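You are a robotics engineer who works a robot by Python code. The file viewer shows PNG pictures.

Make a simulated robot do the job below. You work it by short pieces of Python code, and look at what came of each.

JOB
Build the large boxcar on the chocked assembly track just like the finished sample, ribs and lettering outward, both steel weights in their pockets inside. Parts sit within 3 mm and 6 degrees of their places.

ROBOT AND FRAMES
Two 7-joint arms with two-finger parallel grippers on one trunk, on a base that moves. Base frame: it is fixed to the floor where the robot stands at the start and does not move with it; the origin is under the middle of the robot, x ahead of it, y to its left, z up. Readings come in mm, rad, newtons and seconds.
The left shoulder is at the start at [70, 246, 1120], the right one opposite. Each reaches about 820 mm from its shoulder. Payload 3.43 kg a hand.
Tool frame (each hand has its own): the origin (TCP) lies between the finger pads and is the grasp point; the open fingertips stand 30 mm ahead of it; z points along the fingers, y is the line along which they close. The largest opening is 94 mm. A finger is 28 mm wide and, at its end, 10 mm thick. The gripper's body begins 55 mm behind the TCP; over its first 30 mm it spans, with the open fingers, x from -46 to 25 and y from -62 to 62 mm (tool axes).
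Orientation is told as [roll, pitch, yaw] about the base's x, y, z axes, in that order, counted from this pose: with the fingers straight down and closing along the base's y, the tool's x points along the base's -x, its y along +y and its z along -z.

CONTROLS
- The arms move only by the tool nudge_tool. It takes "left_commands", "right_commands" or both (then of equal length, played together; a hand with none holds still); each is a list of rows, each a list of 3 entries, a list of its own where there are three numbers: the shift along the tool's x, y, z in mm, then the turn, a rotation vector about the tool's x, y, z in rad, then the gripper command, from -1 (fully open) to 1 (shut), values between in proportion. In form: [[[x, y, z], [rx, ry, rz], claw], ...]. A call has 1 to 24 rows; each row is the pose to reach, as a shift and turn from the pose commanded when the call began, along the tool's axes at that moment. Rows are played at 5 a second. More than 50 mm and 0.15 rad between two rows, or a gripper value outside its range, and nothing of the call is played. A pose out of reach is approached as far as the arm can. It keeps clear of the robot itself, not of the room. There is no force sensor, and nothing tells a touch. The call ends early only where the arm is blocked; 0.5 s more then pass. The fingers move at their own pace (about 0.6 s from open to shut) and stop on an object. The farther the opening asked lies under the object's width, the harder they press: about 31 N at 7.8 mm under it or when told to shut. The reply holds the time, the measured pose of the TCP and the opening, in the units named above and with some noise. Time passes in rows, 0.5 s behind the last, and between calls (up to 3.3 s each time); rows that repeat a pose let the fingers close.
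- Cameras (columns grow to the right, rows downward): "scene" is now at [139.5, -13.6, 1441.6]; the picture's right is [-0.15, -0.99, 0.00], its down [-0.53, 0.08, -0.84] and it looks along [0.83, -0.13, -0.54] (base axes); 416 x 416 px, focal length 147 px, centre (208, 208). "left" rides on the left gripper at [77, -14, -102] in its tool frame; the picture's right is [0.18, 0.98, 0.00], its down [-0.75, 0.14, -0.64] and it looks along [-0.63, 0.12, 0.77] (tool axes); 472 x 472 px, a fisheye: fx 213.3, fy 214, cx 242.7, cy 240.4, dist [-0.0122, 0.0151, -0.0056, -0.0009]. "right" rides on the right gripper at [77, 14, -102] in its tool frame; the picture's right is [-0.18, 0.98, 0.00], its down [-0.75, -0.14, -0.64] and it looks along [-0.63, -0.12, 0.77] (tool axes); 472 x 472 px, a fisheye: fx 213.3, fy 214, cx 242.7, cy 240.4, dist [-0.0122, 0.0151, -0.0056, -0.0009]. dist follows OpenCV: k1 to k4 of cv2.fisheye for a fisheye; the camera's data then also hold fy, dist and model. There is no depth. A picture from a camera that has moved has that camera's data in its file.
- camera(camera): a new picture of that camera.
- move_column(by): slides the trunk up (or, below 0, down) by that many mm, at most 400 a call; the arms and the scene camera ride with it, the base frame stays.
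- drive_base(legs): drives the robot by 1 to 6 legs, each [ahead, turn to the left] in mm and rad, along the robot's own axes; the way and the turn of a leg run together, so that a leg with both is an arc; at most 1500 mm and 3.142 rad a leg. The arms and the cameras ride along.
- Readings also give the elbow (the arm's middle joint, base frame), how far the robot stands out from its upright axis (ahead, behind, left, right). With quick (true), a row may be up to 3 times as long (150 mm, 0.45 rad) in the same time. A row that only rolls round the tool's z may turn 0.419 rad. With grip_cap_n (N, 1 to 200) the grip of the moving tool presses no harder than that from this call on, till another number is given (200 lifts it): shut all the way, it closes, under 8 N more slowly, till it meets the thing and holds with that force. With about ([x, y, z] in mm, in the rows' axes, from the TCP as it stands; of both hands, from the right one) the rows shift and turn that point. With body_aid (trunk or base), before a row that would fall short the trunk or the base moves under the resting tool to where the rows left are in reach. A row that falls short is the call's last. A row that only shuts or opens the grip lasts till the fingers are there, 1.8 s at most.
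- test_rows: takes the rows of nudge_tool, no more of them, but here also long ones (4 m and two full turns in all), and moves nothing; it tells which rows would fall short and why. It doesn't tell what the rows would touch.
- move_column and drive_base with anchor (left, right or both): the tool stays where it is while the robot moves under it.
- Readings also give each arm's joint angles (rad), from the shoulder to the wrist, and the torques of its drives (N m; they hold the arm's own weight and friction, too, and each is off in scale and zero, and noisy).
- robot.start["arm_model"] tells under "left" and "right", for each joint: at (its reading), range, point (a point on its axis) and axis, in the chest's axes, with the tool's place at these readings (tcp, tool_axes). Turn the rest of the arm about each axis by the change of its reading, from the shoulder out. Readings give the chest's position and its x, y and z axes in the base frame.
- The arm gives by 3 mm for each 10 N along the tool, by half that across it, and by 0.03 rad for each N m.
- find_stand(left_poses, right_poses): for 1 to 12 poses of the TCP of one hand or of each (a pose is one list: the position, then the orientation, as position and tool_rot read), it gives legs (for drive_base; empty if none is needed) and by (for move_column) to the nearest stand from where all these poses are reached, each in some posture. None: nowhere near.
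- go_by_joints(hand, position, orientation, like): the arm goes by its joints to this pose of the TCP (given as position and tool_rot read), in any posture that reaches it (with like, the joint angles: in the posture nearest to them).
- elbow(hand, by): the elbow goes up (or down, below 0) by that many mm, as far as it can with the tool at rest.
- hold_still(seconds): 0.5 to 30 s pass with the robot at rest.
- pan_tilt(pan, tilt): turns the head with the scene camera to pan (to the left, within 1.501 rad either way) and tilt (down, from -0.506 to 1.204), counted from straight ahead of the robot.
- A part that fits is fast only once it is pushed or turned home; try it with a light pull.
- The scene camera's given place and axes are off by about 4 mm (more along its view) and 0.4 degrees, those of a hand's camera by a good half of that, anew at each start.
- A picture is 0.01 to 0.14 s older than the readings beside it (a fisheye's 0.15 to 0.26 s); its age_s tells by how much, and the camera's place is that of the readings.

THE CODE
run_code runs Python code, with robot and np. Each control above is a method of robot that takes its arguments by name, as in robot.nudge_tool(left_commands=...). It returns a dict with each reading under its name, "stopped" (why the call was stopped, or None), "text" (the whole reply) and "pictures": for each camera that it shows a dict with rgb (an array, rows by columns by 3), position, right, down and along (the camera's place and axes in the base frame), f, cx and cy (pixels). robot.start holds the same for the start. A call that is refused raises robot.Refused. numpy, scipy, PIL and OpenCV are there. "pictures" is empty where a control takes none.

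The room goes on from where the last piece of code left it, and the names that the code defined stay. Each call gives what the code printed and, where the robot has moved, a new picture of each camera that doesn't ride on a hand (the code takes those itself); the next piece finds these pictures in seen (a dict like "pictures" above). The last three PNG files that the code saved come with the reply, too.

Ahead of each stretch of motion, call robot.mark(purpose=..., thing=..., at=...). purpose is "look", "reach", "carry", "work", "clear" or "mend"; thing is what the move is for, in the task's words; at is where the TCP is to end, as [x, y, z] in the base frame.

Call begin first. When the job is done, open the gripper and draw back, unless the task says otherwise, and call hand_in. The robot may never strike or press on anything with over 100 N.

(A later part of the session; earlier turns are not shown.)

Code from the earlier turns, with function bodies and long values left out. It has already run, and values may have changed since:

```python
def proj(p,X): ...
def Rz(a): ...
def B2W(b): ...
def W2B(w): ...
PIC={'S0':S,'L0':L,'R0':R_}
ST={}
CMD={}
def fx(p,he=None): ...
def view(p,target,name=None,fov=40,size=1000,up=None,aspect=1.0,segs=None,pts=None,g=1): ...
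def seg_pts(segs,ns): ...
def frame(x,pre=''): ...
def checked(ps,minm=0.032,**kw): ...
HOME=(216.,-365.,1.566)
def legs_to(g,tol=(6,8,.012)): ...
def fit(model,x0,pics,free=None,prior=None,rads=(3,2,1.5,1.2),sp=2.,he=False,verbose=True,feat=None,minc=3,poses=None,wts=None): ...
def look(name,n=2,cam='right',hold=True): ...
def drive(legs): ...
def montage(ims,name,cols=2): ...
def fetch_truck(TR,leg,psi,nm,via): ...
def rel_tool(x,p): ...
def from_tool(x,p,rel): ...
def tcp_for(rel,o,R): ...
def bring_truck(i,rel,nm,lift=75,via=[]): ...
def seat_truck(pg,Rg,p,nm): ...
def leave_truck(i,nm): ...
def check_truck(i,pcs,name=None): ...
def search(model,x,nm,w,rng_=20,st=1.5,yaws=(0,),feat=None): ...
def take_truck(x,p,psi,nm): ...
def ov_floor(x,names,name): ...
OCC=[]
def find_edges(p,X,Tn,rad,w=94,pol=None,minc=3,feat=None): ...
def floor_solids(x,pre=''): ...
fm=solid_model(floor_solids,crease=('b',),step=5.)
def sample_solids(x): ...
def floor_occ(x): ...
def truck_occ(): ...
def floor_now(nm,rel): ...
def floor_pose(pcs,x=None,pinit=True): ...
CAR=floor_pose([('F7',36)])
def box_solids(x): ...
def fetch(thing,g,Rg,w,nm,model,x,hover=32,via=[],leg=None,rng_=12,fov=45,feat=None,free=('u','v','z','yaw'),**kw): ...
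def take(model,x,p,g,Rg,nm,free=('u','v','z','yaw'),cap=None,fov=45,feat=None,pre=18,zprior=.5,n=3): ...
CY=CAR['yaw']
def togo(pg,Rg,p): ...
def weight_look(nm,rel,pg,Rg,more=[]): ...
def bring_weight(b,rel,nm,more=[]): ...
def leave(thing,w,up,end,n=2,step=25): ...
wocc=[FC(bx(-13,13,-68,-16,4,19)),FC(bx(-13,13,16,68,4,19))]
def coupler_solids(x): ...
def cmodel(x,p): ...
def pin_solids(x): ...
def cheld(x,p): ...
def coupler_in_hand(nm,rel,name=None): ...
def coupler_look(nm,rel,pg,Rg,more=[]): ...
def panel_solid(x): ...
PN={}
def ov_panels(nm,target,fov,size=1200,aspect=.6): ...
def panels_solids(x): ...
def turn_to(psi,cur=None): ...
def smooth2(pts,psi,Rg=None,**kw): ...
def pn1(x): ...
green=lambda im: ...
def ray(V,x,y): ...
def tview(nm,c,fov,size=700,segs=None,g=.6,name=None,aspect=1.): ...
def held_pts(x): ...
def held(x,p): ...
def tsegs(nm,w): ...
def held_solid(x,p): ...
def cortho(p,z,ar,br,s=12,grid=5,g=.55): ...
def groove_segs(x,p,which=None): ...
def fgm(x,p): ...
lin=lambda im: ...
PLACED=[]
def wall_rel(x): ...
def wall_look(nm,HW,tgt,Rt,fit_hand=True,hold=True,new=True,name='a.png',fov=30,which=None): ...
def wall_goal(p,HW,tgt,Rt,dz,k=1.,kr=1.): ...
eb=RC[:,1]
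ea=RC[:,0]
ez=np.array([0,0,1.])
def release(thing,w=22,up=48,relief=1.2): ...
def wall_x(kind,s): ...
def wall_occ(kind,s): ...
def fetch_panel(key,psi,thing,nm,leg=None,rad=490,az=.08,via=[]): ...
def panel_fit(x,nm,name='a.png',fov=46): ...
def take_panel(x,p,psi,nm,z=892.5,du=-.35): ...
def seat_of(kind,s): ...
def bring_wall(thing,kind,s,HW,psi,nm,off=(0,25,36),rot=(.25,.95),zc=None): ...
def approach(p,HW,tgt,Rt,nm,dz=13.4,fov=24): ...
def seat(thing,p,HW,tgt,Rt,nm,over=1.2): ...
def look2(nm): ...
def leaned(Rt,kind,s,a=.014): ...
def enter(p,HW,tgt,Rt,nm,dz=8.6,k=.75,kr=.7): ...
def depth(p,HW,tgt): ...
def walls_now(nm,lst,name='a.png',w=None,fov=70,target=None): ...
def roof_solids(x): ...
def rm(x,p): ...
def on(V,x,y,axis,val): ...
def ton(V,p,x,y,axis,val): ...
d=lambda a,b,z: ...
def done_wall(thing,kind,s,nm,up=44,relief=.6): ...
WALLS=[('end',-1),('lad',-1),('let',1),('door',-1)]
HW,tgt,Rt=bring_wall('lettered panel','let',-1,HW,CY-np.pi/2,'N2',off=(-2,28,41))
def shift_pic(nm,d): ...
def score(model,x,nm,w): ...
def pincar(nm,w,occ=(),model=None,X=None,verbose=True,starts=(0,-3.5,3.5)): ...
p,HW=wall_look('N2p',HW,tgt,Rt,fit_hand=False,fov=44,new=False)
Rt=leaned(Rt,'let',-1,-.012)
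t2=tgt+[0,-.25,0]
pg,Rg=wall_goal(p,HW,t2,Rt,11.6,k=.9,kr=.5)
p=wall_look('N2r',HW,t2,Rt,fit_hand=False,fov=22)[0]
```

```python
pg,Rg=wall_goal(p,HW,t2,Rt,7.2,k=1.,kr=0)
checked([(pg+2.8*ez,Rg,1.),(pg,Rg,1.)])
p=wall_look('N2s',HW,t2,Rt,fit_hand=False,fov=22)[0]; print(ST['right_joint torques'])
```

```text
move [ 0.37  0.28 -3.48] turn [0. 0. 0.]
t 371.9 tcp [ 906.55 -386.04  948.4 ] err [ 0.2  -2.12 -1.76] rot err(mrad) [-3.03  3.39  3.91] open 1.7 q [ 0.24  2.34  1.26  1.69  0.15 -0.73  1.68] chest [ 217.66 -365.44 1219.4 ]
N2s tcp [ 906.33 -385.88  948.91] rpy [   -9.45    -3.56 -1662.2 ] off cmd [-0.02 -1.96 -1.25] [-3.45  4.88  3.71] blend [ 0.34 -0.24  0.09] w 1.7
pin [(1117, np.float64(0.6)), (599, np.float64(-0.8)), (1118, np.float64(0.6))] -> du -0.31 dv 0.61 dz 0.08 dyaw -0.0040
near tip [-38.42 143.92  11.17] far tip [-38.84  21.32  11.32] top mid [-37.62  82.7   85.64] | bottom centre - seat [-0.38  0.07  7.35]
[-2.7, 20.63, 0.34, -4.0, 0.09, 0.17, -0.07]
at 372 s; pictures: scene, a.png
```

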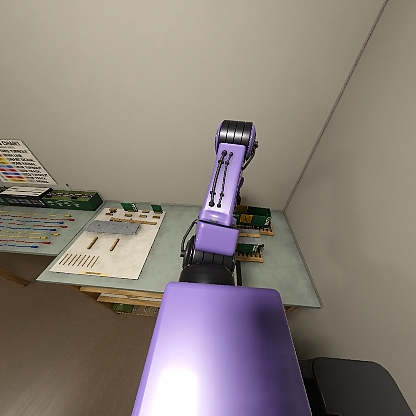

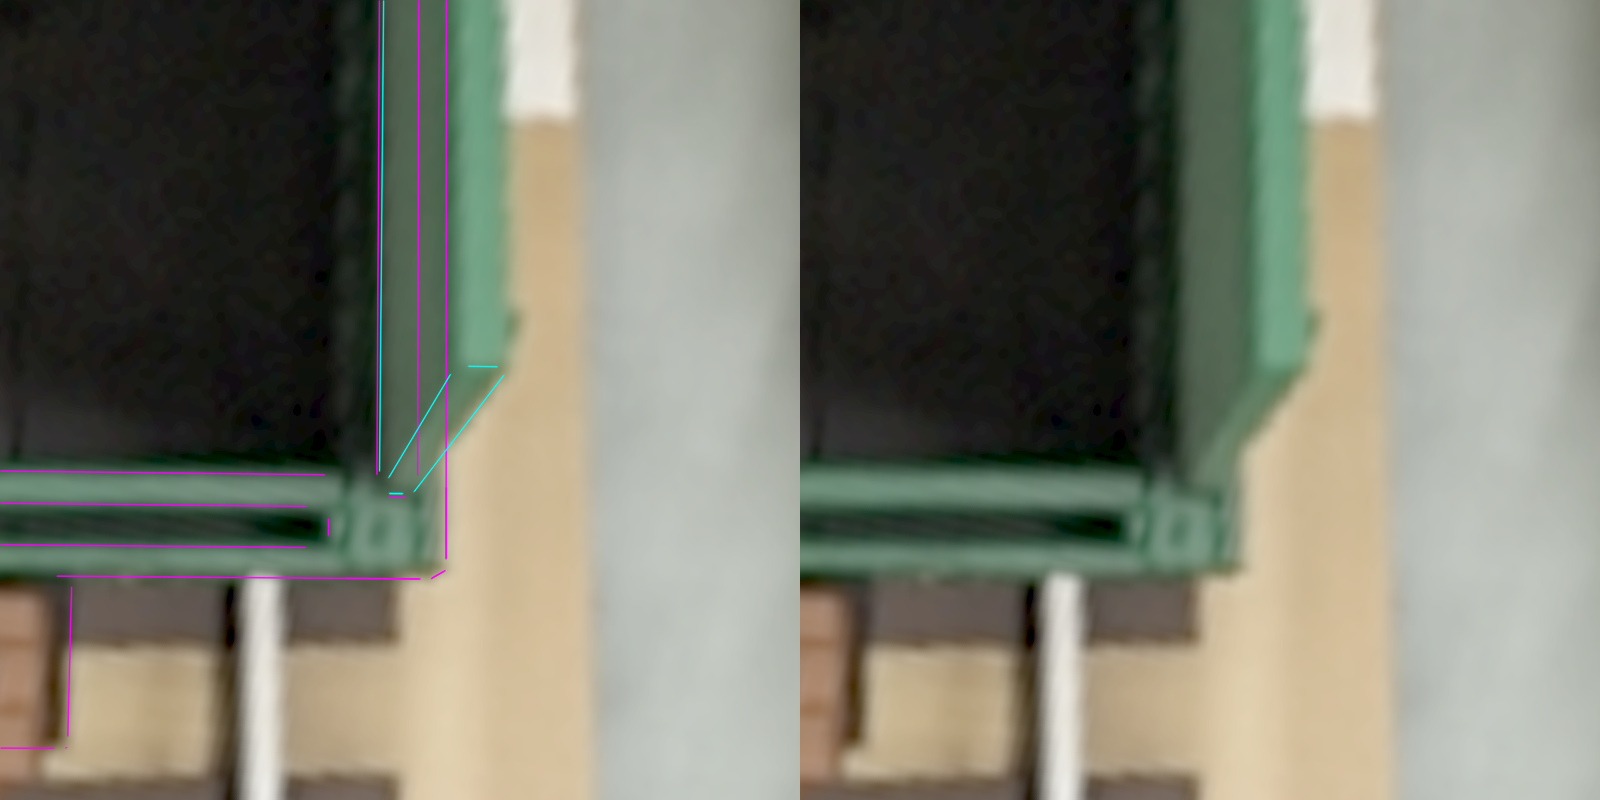

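```python
p=seat('lettered panel',p,HW,t2,Rt,'N2t',over=1.8)
assert depth(p,HW,tgt)<.6
def done_wall(thing,kind,s,nm,up=44,relief=.6):
    release(thing,up=up,relief=relief); PLACED.append(wall_occ(kind,s)); WALLS.append((kind,s))
    p=look(nm); p=pincar(nm,p['w'],wocc+PLACED,model=fgm); return nominal(nm)
def nominal(nm,name='c.png',fov=62,target=None,size=800):
    p=fx(nm); sg=[]
    for k,s in WALLS:
        x=wall_x(k,s); F=frame(x)[0]; c_=[F([a,b,74.4]) for a,b in((-1.5,-x['hb']),(1.5,-x['hb']),(1.5,x['hb']),(-1.5,x['hb']))]; sg+=[(c_[i],c_[(i+1)%4]) for i in range(4)]
    t=p['pt']*[1,1,0]+[0,0,915]+p['Rt'][:,0]*8 if target is None else target
    montage([view(p,t,None,fov,size,up=-p['Rt'][:,0],g=.55,segs=sg),view(p,t,None,fov,size,up=-p['Rt'][:,0],g=.55)],name)
done_wall('lettered panel','let',-1,'N2d');
```

```text
move [ 0.23 -0.04 -9.15] turn [0. 0. 0.]
t 373.2 tcp [ 906.37 -386.17  941.8 ] err [-0.2  -2.19  0.79] rot err(mrad) [-6.46  9.73  4.88] open 1.7 q [ 0.25  2.31  1.26  1.67  0.15 -0.73  1.67] chest [ 216.54 -365.43 1219.9 ]
N2t tcp [ 907.12 -386.72  941.72] rpy [  -11.39    -2.3  -1659.04] off cmd [ 0.55 -2.74  0.71] [-2.03  6.69  6.86] blend [-0.73  0.45  0.58] w 1.7
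pin [(1158, np.float64(-0.2)), (850, np.float64(-0.8)), (675, np.float64(2.6))] -> du 0.46 dv -0.19 dz 0.53 dyaw -0.0037
near tip [-38.7  143.99   3.63] far tip [-38.79  21.39   3.62] top mid [-37.59  82.69  78.01] | bottom centre - seat [-0.5   0.14 -0.28]
[-2.14, 20.53, 0.58, -3.76, 0.08, 0.24, -0.26]
t 375.6 tcp [ 906.74 -385.4   983.5 ] err [ 0.17 -1.41 -2.11] rot err(mrad) [-2.66  7.37  5.9 ] open 21.9 q [ 0.21  2.42  1.29  1.7   0.17 -0.82  1.71] chest [ 216.93 -365.36 1219.8 ]
N2d tcp [ 907.56 -385.6   984.13] rpy [  -13.52    -3.3  -1659.04] off cmd [ 0.99 -1.62 -1.49] [-2.82  8.91  6.85] blend [-0.62  0.24  0.07] w 21.9
pin [(1150, np.float64(0.7)), (1114, np.float64(0.5)), (1149, np.float64(0.7))] -> du -0.79 dv 0.67 dz 0.01 dyaw -0.0029
at 376 s; pictures: scene, a.png, c.png
```

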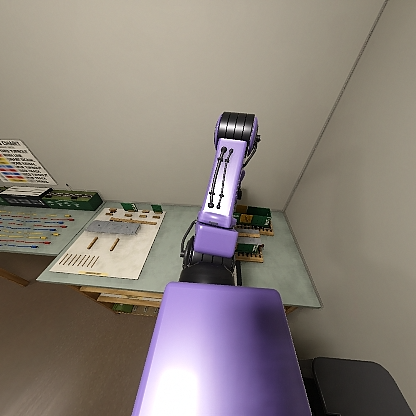

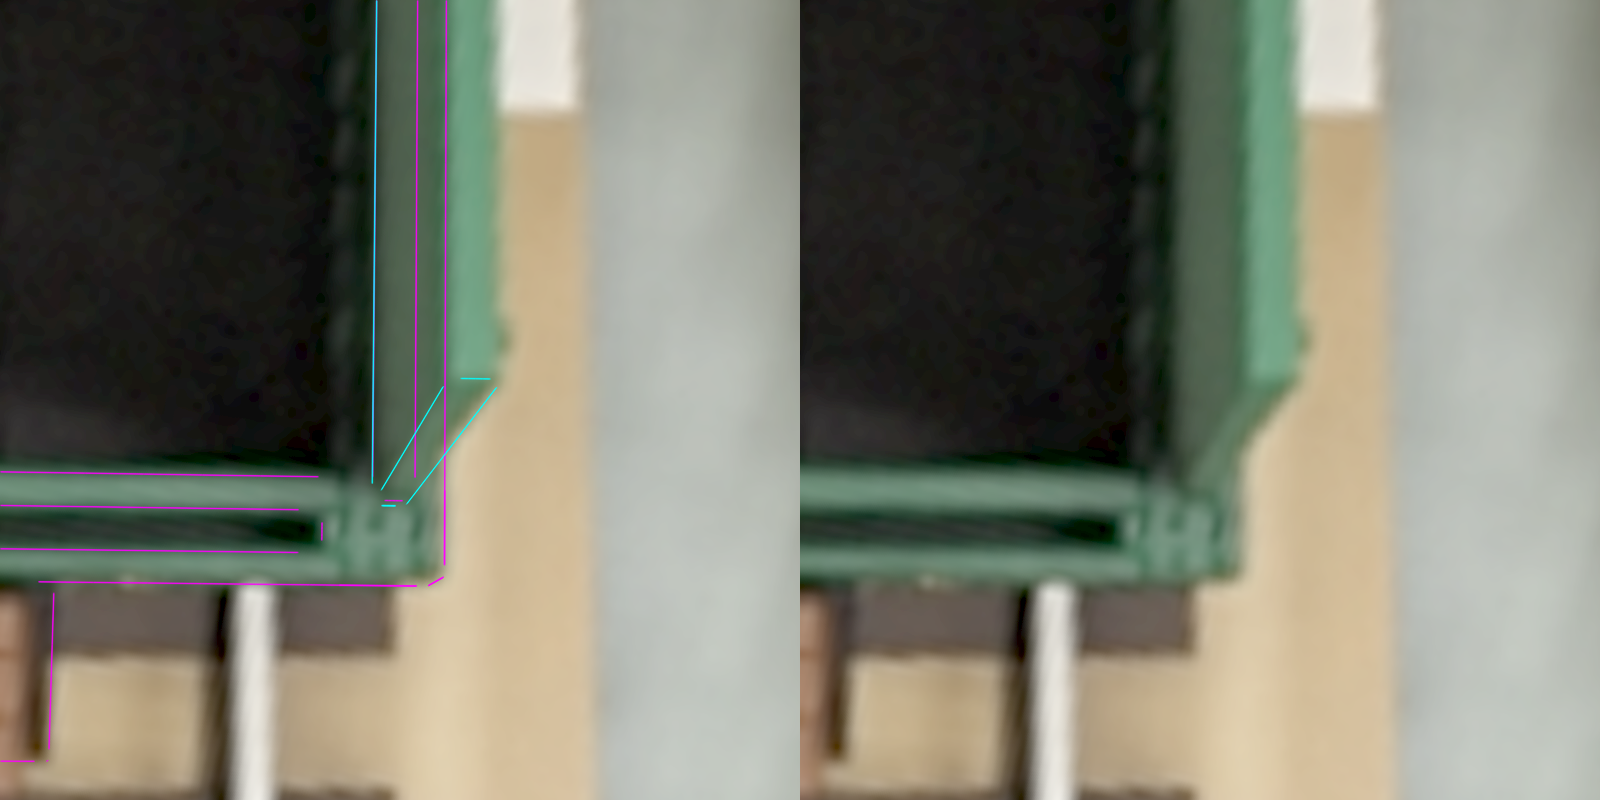

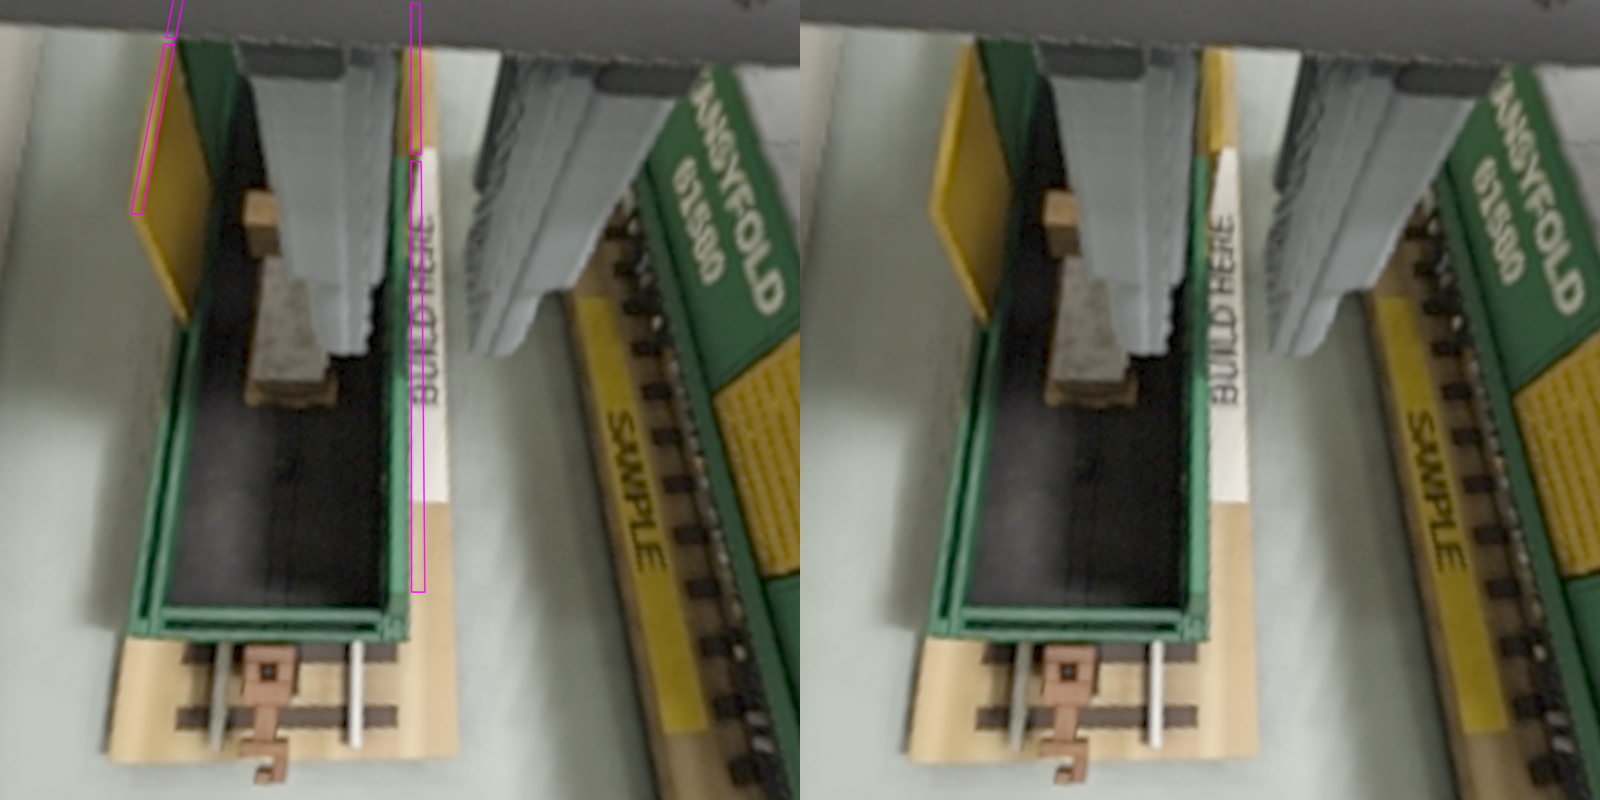

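```python
PN['ladb'].update(u=998.,v=283.)
x,p=fetch_panel('ladb',np.pi/2,'ladder panel','L2a')
x=panel_fit(x,'L2a',fov=48); view(p,[978,405,810],'b.png',26,800,up=[0,1,0],g=.6);
```

```text
leg [520.0, -0.025] radius 531 az 0.14
base [220.97, 156.529, 1.555] planned [221.987, 154.519, 1.549] legs [[520.0, -0.025]] tcp [910.71 121.67 984.  ]
t 385.9 tcp [993.42 283.   933.5 ] err [-3.08  0.   -2.5 ] rot err(mrad) [-8.91  9.09  4.16] open 21.9 q [ 0.9   2.04  1.48  1.27 -0.68 -1.22 -0.61] chest [ 222.11  157.54 1217.8 ]
L2a tcp [993.85 282.41 933.58] rpy [   7.43    9.69 1561.66] off cmd [-2.65 -0.59 -2.42] [-9.61  7.53  2.83] blend [-0.48  0.89  0.32] w 21.9
search [424.19   1.     5.     0.  ]
u=1000.01(0.23) v=284.54(1.30) yaw=-0.0033(0.0033) ry=-0.0505(0.0033)
  n [148] med|r| [0.28]
at 386 s; pictures: scene, a.png, b.png
```

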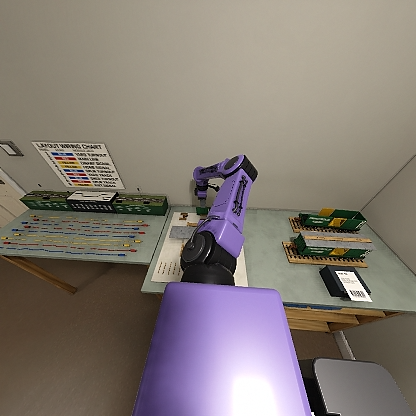

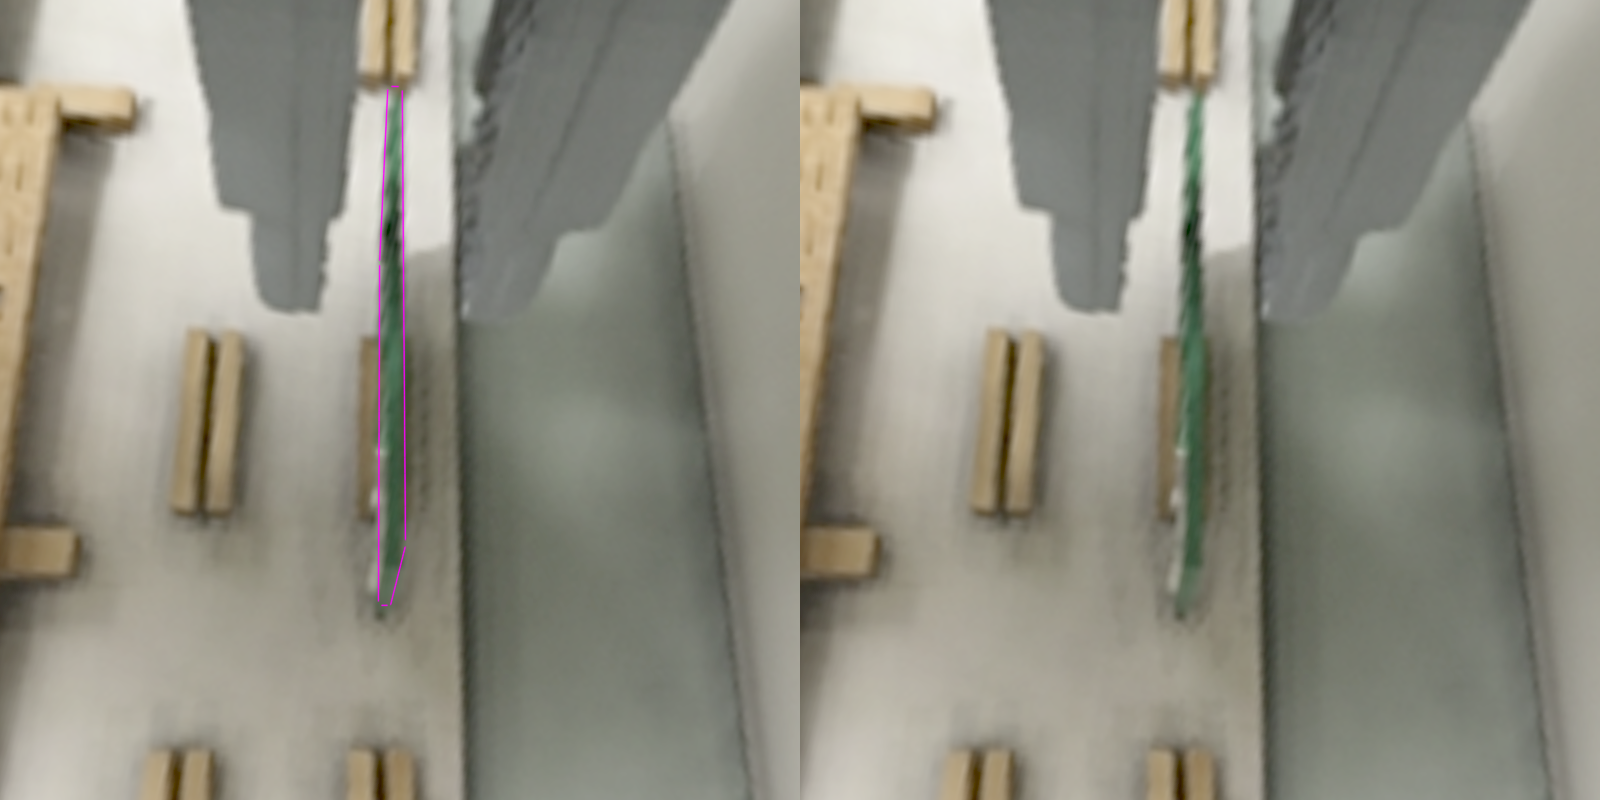

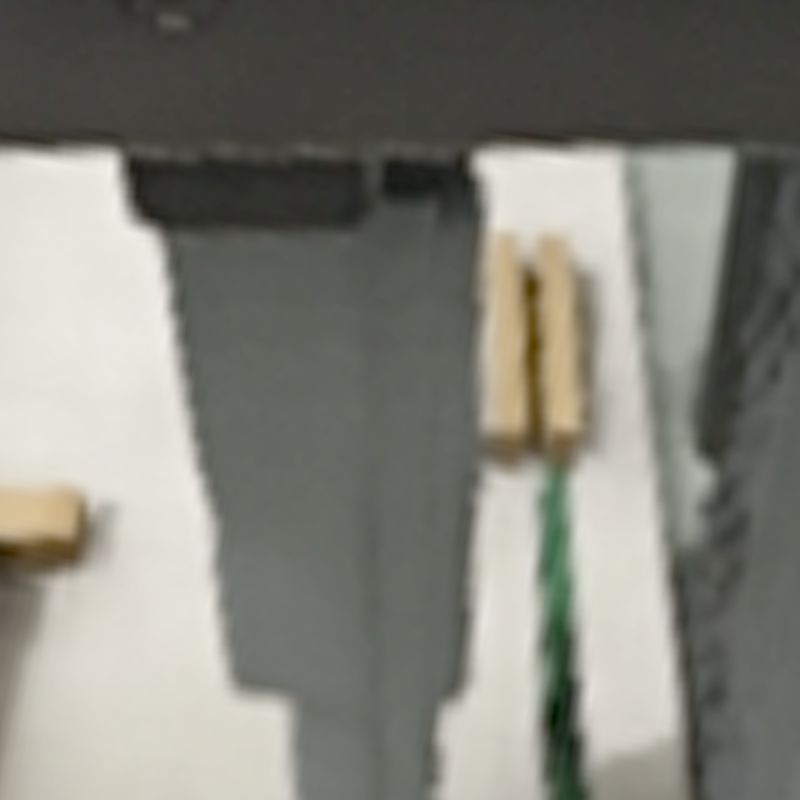

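```python
x['v']-=3.2
HW,p=take_panel(x,p,np.pi/2,'L2g',du=-.1)
assert 1<p['w']<5
HW.update(y0=-.6,hrx=.003,hyaw=.003)
HW,tgt,Rt=bring_wall('ladder panel','lad',1,HW,CY-np.pi/2,'L2',off=(0,28,41),rot=(.2,1.))
```

```text
t 388.5 tcp [1000.31  280.75  891.9 ] err [ 0.39 -0.59 -0.6 ] rot err(mrad) [4.01 6.99 2.48] open 2.0 q [ 0.95  1.94  1.34  1.17 -0.64 -1.13 -0.71] chest [ 221.51  157.54 1217.8 ]
L2g tcp [999.61 280.51 892.5 ] rpy [   8.56   -1.64 1570.01] off cmd [-0.31 -0.83  0.  ] [1.66 8.56 2.47] blend [ 0.7   0.24 -0.  ] w 2.0
z0 85.70475596787821
{'x0': np.float64(47.70995631501186), 'y0': 0.0, 'z0': np.float64(85.70475596787821), 'hrx': 0.0, 'hry': 0.0016388248201477948, 'hyaw': 0.0, 'ha': 1.5, 'h': 74.4, 'hb': 48.4, 'vis': 53.4}
carry pose [991.26 162.91 982.35] -1.6731665774644942
t 394.6 tcp [992.34 163.05 981.9 ] err [ 1.07  0.14 -0.45] rot err(mrad) [3.08 0.7  6.17] open 2.0 q [ 0.28  2.22  1.39  1.32  0.1  -1.03  1.93] chest [ 221.85  157.29 1217.8 ]
L2c tcp [992.88 163.25 982.57] rpy [   -3.36     4.03 -1666.23] off cmd [1.61 0.34 0.22] [4.34 2.94 6.94] blend [-0.54 -0.2  -0.07] w 2.0
x0=48.80(0.19) y0=-0.5304(0.1220) hrx=0.0024(0.0028) hyaw=0.0058(0.0040)
  n [166] med|r| [0.21]
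at 395 s; pictures: scene, a.png, b.png
```

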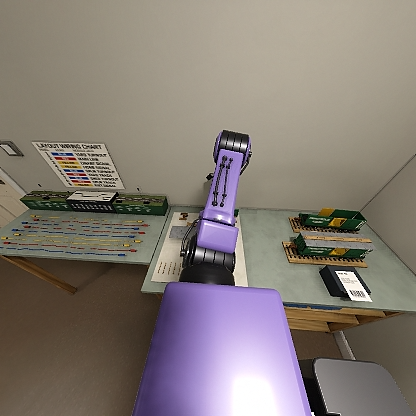

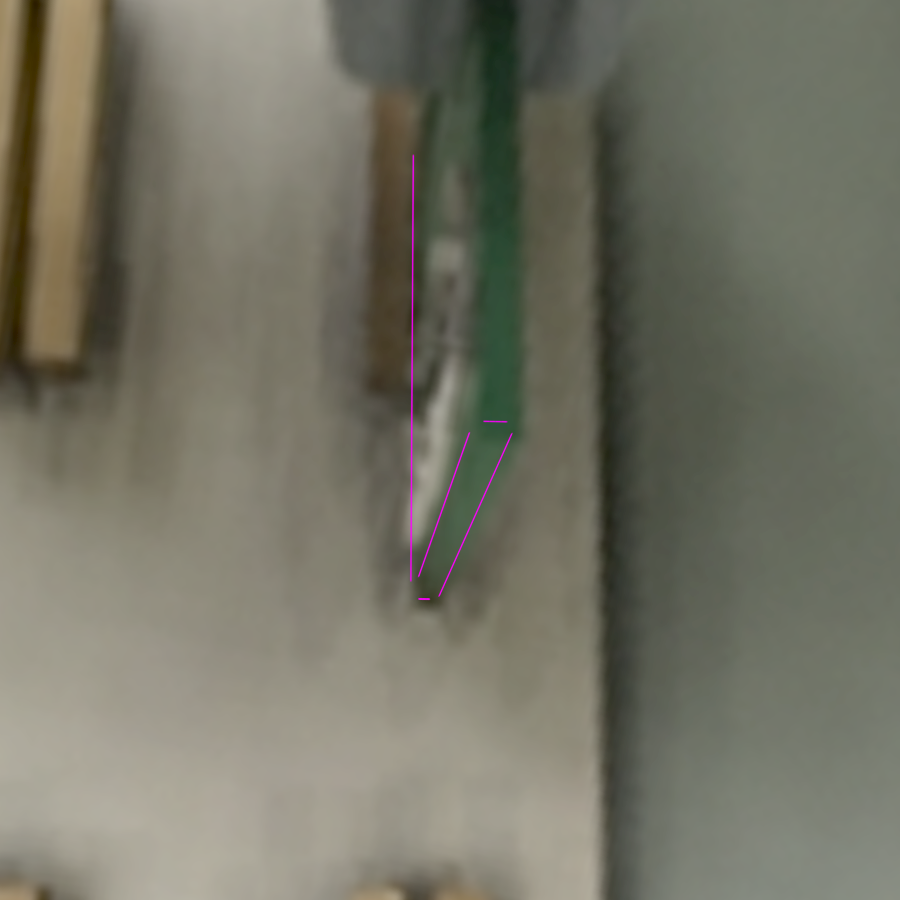

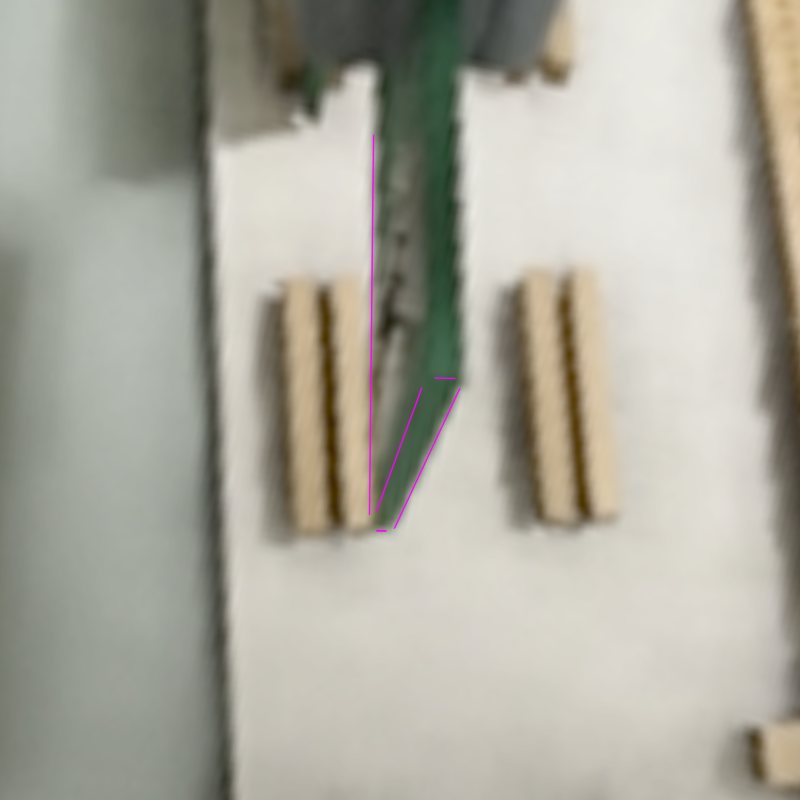

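```python
drive(legs_to(np.array(HOME)))
p,HW=wall_look('L2p',HW,tgt,Rt,fit_hand=False,fov=50)
```

```text
base [215.987, -368.673, 1.57] planned [216.331, -365.006, 1.566] legs [[-522.33, 0.011]] tcp [ 987.31 -351.4   982.3 ]
L2p tcp [ 988.23 -352.86  981.87] rpy [   -2.63     1.28 -1650.96] off cmd [ 1.55 -1.43 -0.98] [2.96 2.44 6.77] blend [-1.22  0.29  0.03] w 2.0
pin [(605, np.float64(0.9)), (301, np.float64(-4.8)), (600, np.float64(1.0))] -> du 0.37 dv 0.93 dz -0.85 dyaw -0.0009
near tip [ 39.99 172.12  45.41] far tip [40.59 75.32 45.13] top mid [ 40.66 123.5  119.67] | bottom centre - seat [ 2.04 26.72 41.37]
at 398 s; pictures: scene, a.png
```

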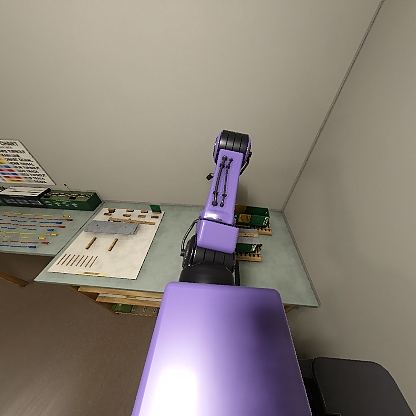

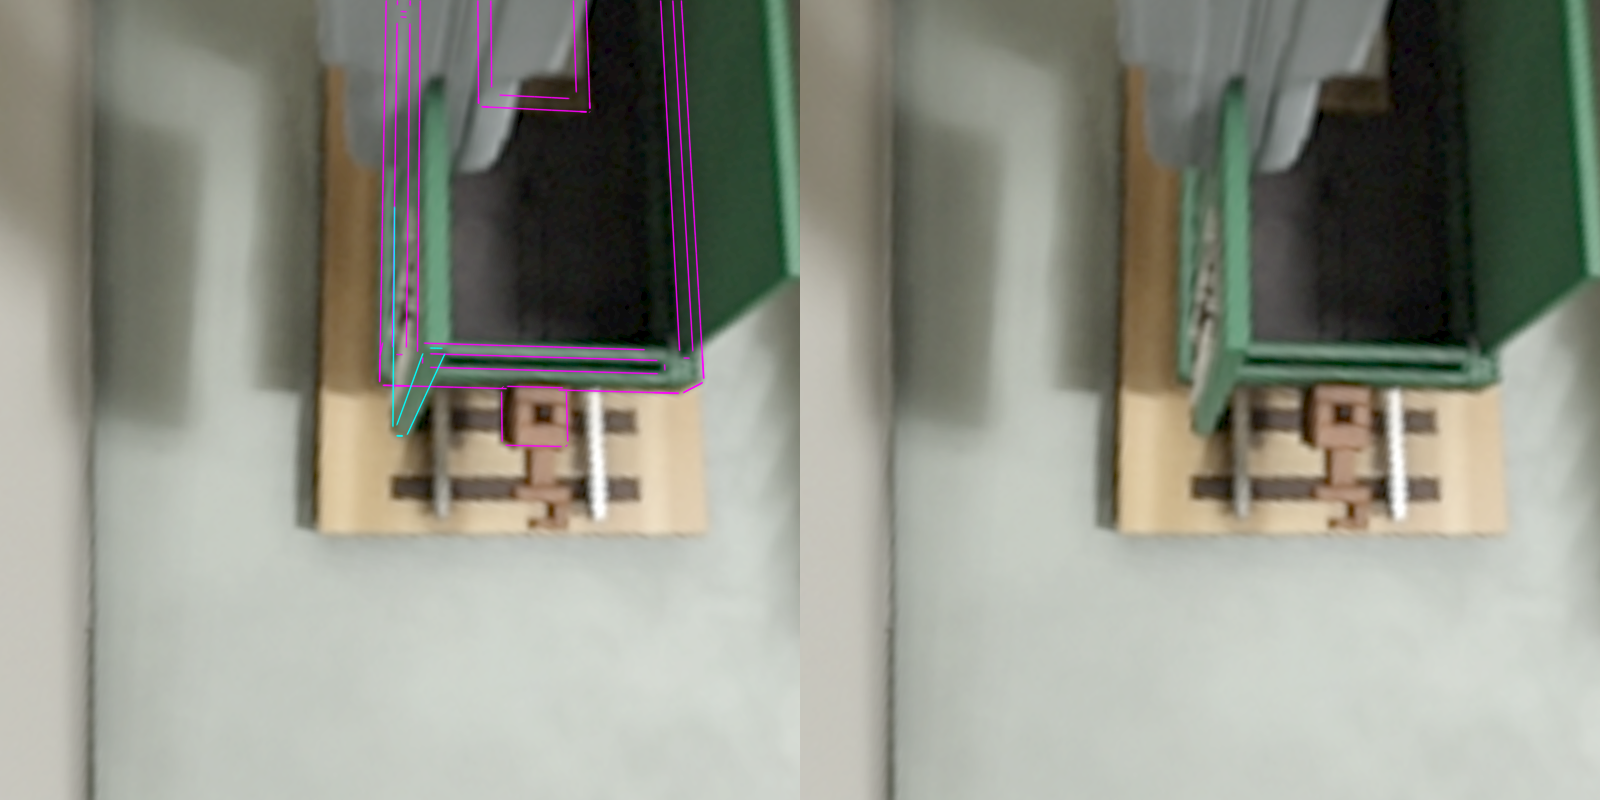

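```python
Rt=leaned(Rt,'lad',1,.01); t2=tgt+[0,-.2,0]
p=approach(p,HW,t2+[0,-.4,0],Rt,'L2q')
```

```text
move [ -1.61 -27.08 -27.98] turn [-2.91  4.98 -6.18]
t 399.5 tcp [ 984.47 -380.01  953.7 ] err [ 1.87 -1.76 -1.17] rot err(mrad) [ 7.35 -0.6   3.89] open 2.0 q [ 0.35  2.17  1.28  1.31  0.12 -0.97  1.85] chest [ 218.17 -372.46 1219.4 ]
L2q tcp [ 984.26 -379.96  954.92] rpy [   -4.16     4.25 -1658.24] off cmd [ 1.67 -1.7   0.04] [ 8.52 -1.55  5.65] blend [-0.08 -0.21 -0.72] w 2.0
pin [(639, np.float64(-0.5)), (181, np.float64(-4.5)), (235, np.float64(3.0))] -> du 1.50 dv -0.47 dz -0.39 dyaw -0.0001
near tip [ 37.62 146.29  18.15] far tip [37.44 49.5  17.58] top mid [38.02 97.46 92.26] | bottom centre - seat [-0.72  1.49 13.96]
at 400 s; pictures: scene, a.png
```

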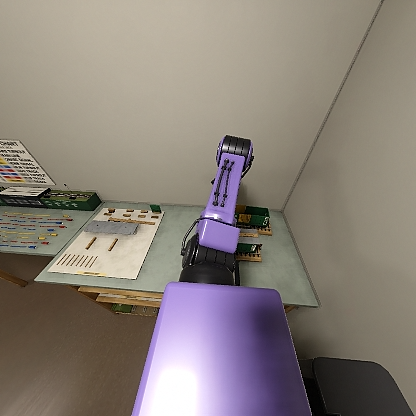

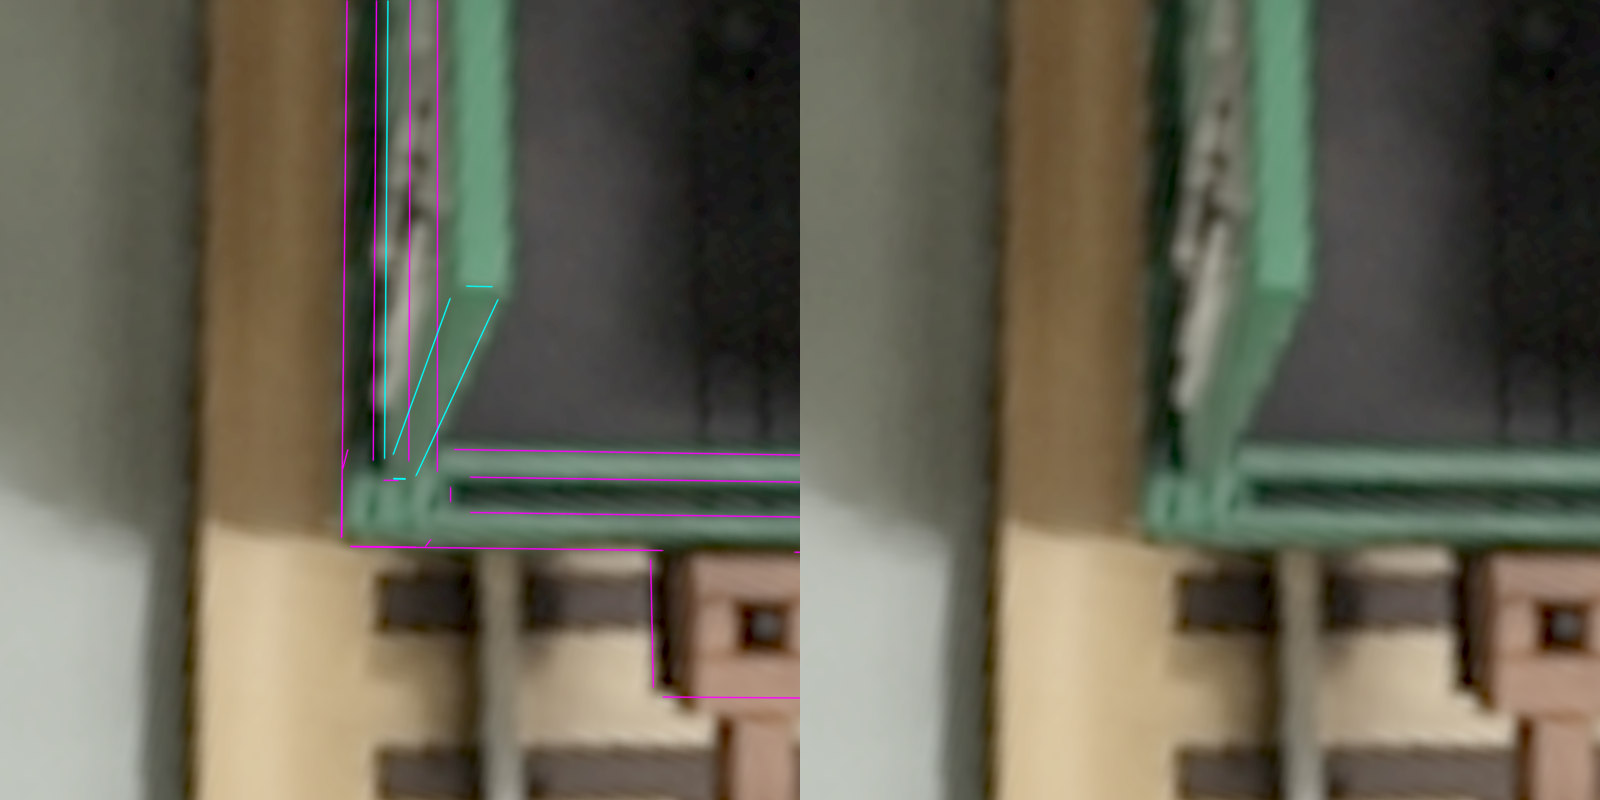

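```python
p=enter(p,HW,t2+[.2,-.2,0],Rt,'L2r',dz=8.,k=1.,kr=.4)
```

```text
[-2.66, 22.63, 0.62, -4.15, 0.12, -0.07, 0.04]
move [ 1.03 -1.09 -5.96] turn [-2.34  1.38  0.75]
t 400.9 tcp [ 984.26 -380.56  949.  ] err [ 0.73 -1.12  0.09] rot err(mrad) [-1.75  5.88  1.09] open 2.0 q [ 0.35  2.15  1.27  1.28  0.12 -0.99  1.86] chest [ 217.56 -372.46 1219.5 ]
L2r tcp [ 984.61 -380.81  949.3 ] rpy [  -12.51    -8.01 -1660.62] off cmd [ 1.08 -1.37  0.39] [-0.73  6.3   2.46] blend [-0.26  0.27  0.1 ] w 2.0
pin [(698, np.float64(0.1)), (175, np.float64(-4.1)), (259, np.float64(2.5))] -> du -0.19 dv 0.08 dz -0.75 dyaw -0.0004
near tip [ 39.13 144.04  12.3 ] far tip [38.75 47.25 12.93] top mid [40.04 96.12 87.01] | bottom centre - seat [ 0.49 -0.96  8.72]
[-2.14, 21.95, 0.59, -4.31, 0.12, 0.12, -0.09]
at 401 s; pictures: scene, a.png
```

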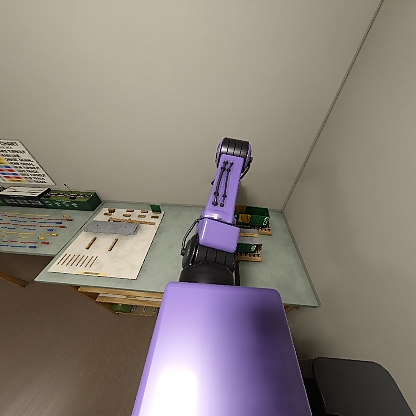

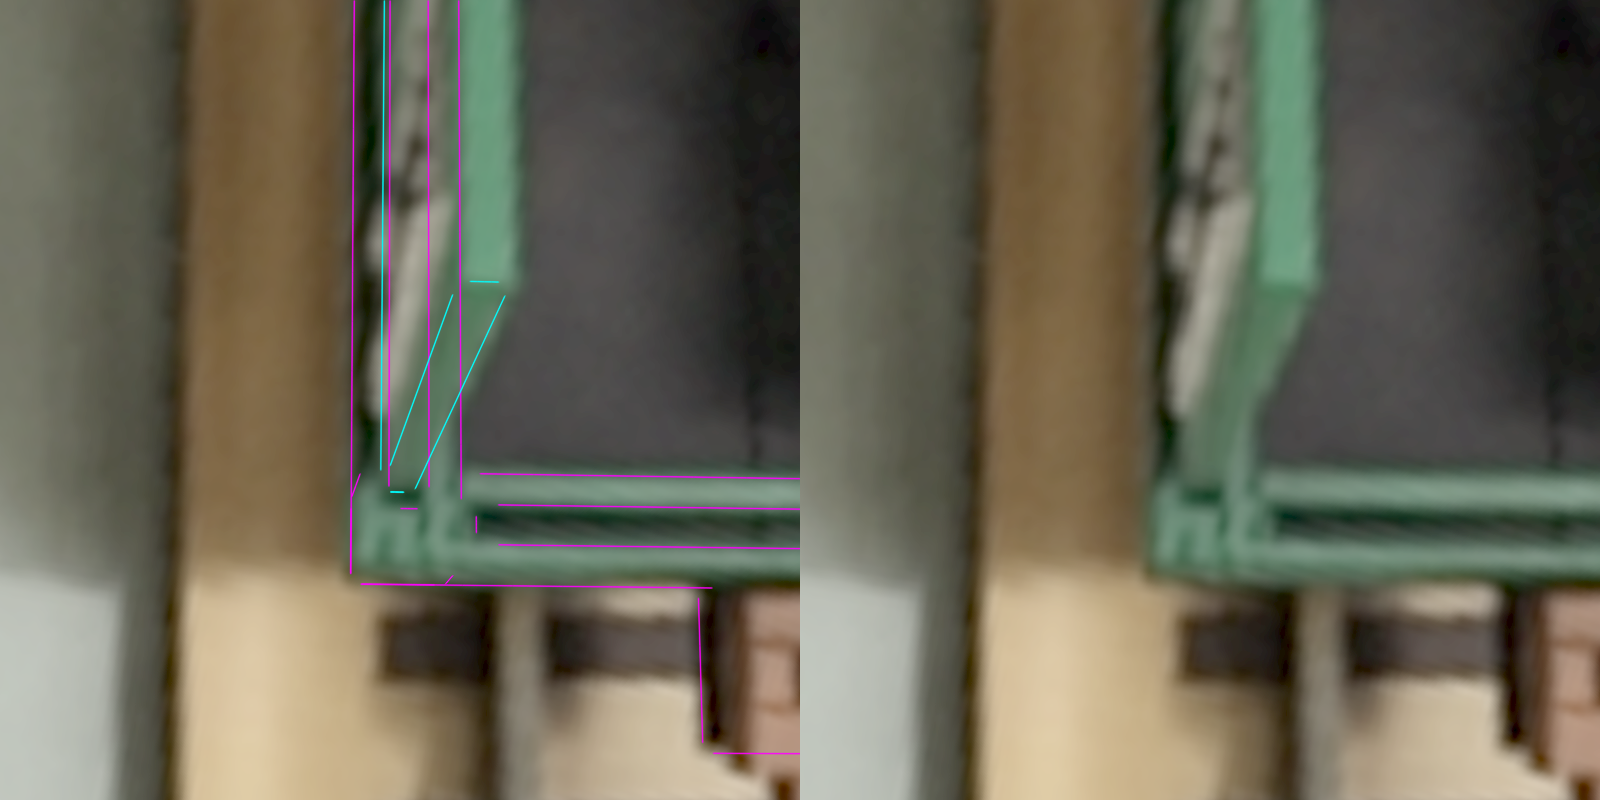

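```python
pg=CMD['p']+.8*eb-.25*ea-2.3*ez; Rg=CMD['R']
checked([(pg+2.4*ez,Rg,1.),(pg,Rg,1.)])
p=wall_look('L2s',HW,t2,Rt,fit_hand=False,fov=22)[0]; print(ST['right_joint torques'])
```

```text
t 402.1 tcp [ 984.53 -381.52  945.3 ] err [ 1.17 -2.91 -1.31] rot err(mrad) [1.42 7.59 0.08] open 2.0 q [ 0.35  2.14  1.27  1.28  0.12 -0.98  1.85] chest [ 217.75 -372.43 1219.4 ]
L2s tcp [ 984.24 -380.92  947.02] rpy [  -12.05    -4.64 -1660.67] off cmd [ 0.89 -2.3   0.4 ] [2.59 5.53 2.43] blend [ 0.19 -0.63 -1.22] w 2.0
pin [(673, np.float64(0.1)), (193, np.float64(-3.9)), (264, np.float64(2.3))] -> du -0.18 dv 0.08 dz -0.50 dyaw -0.0011
near tip [ 38.71 144.23   9.93] far tip [38.39 47.43 10.23] top mid [39.62 96.05 84.47] | bottom centre - seat [ 0.3  -0.97  6.18]
[-2.74, 22.7, 0.7, -4.36, 0.05, 0.04, -0.01]
at 403 s; pictures: scene, a.png
```

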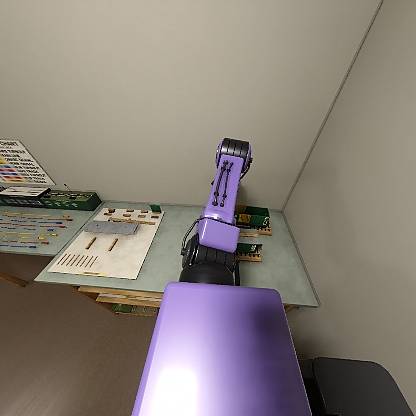

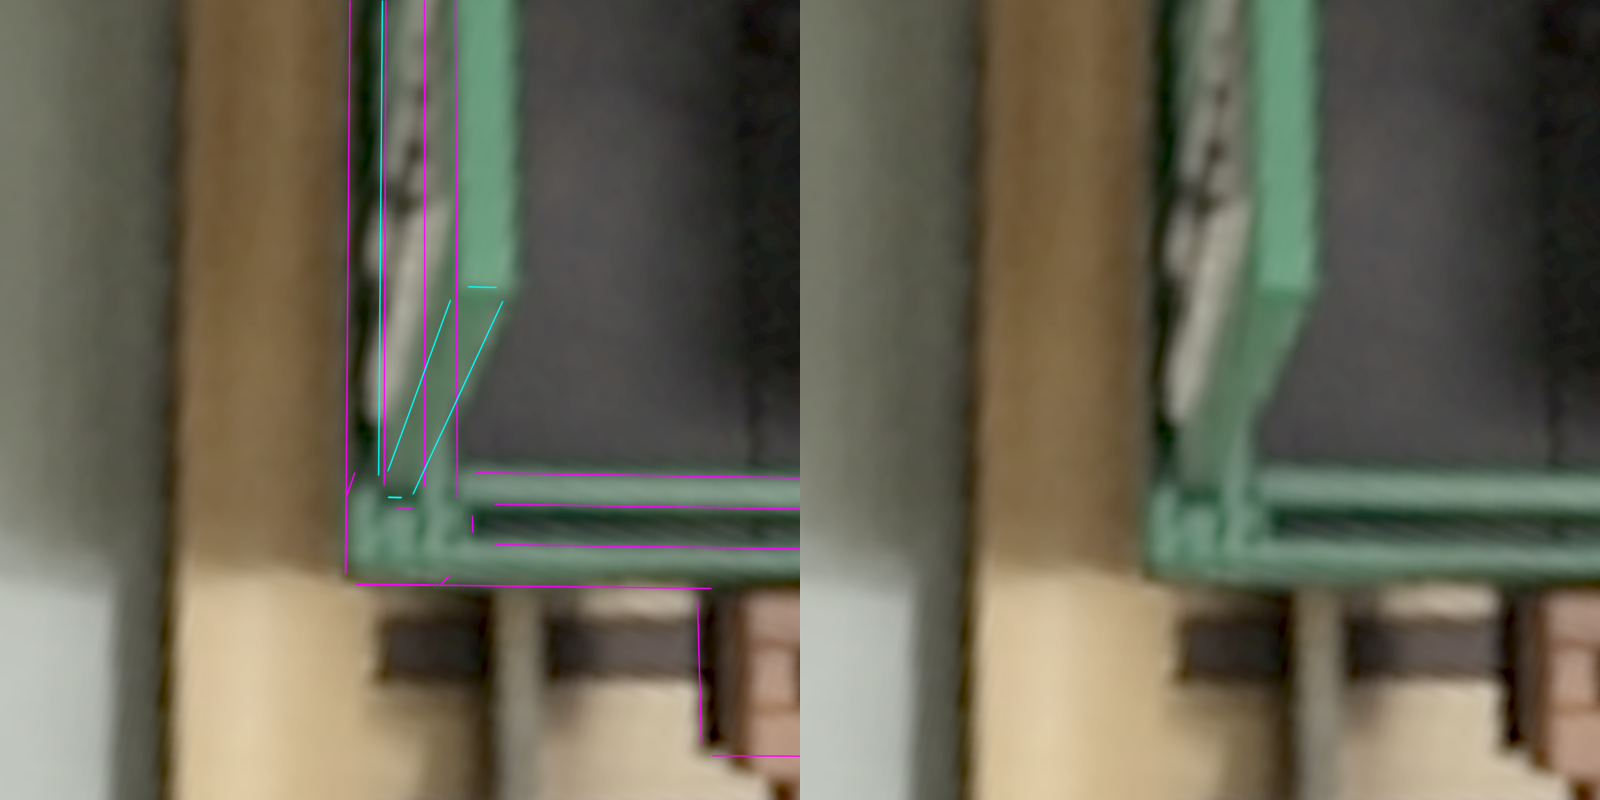

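```python
p=seat('ladder panel',p,HW,t2+[.3,0,0],Rt,'L2t',over=1.8)
assert depth(p,HW,tgt)<.6
done_wall('ladder panel','lad',1,'L2d');
```

```text
move [ 0.    0.58 -7.98] turn [0. 0. 0.]
t 403.7 tcp [ 984.82 -379.14  939.9 ] err [ 1.41 -1.1   1.27] rot err(mrad) [-1.31 -0.19  8.13] open 2.0 q [ 0.36  2.13  1.26  1.28  0.12 -0.96  1.85] chest [ 215.86 -371.44 1219.2 ]
L2t tcp [ 985.   -379.51  940.7 ] rpy [   -8.21    -4.99 -1656.35] off cmd [ 1.59 -1.47  2.07] [1.89 1.74 6.77] blend [ 0.01  0.5  -0.4 ] w 2.0
pin [(709, np.float64(0.6)), (193, np.float64(-3.5)), (257, np.float64(3.0))] -> du 1.23 dv 0.59 dz -0.04 dyaw 0.0016
near tip [ 38.48 144.92   3.14] far tip [38.32 48.12  3.47] top mid [39.19 96.77 77.7 ] | bottom centre - seat [-0.15 -0.28 -0.6 ]
[-1.65, 19.51, 1.0, -3.99, 0.18, 0.22, -0.11]
t 406.1 tcp [ 984.95 -381.05  982.1 ] err [ 1.54 -3.01 -1.13] rot err(mrad) [3.85 1.36 6.12] open 21.9 q [ 0.33  2.23  1.31  1.31  0.12 -1.04  1.88] chest [ 216.42 -372.35 1219.3 ]
L2d tcp [ 984.87 -381.02  982.47] rpy [   -9.95    -1.22 -1657.62] off cmd [ 1.46 -2.99 -0.76] [5.8  3.14 5.49] blend [-0.02 -0.04  0.13] w 21.9
pin [(757, np.float64(-0.1)), (190, np.float64(-4.8)), (344, np.float64(2.1))] -> du 0.50 dv -0.12 dz -0.49 dyaw -0.0014
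at 407 s; pictures: scene, a.png, c.png
```

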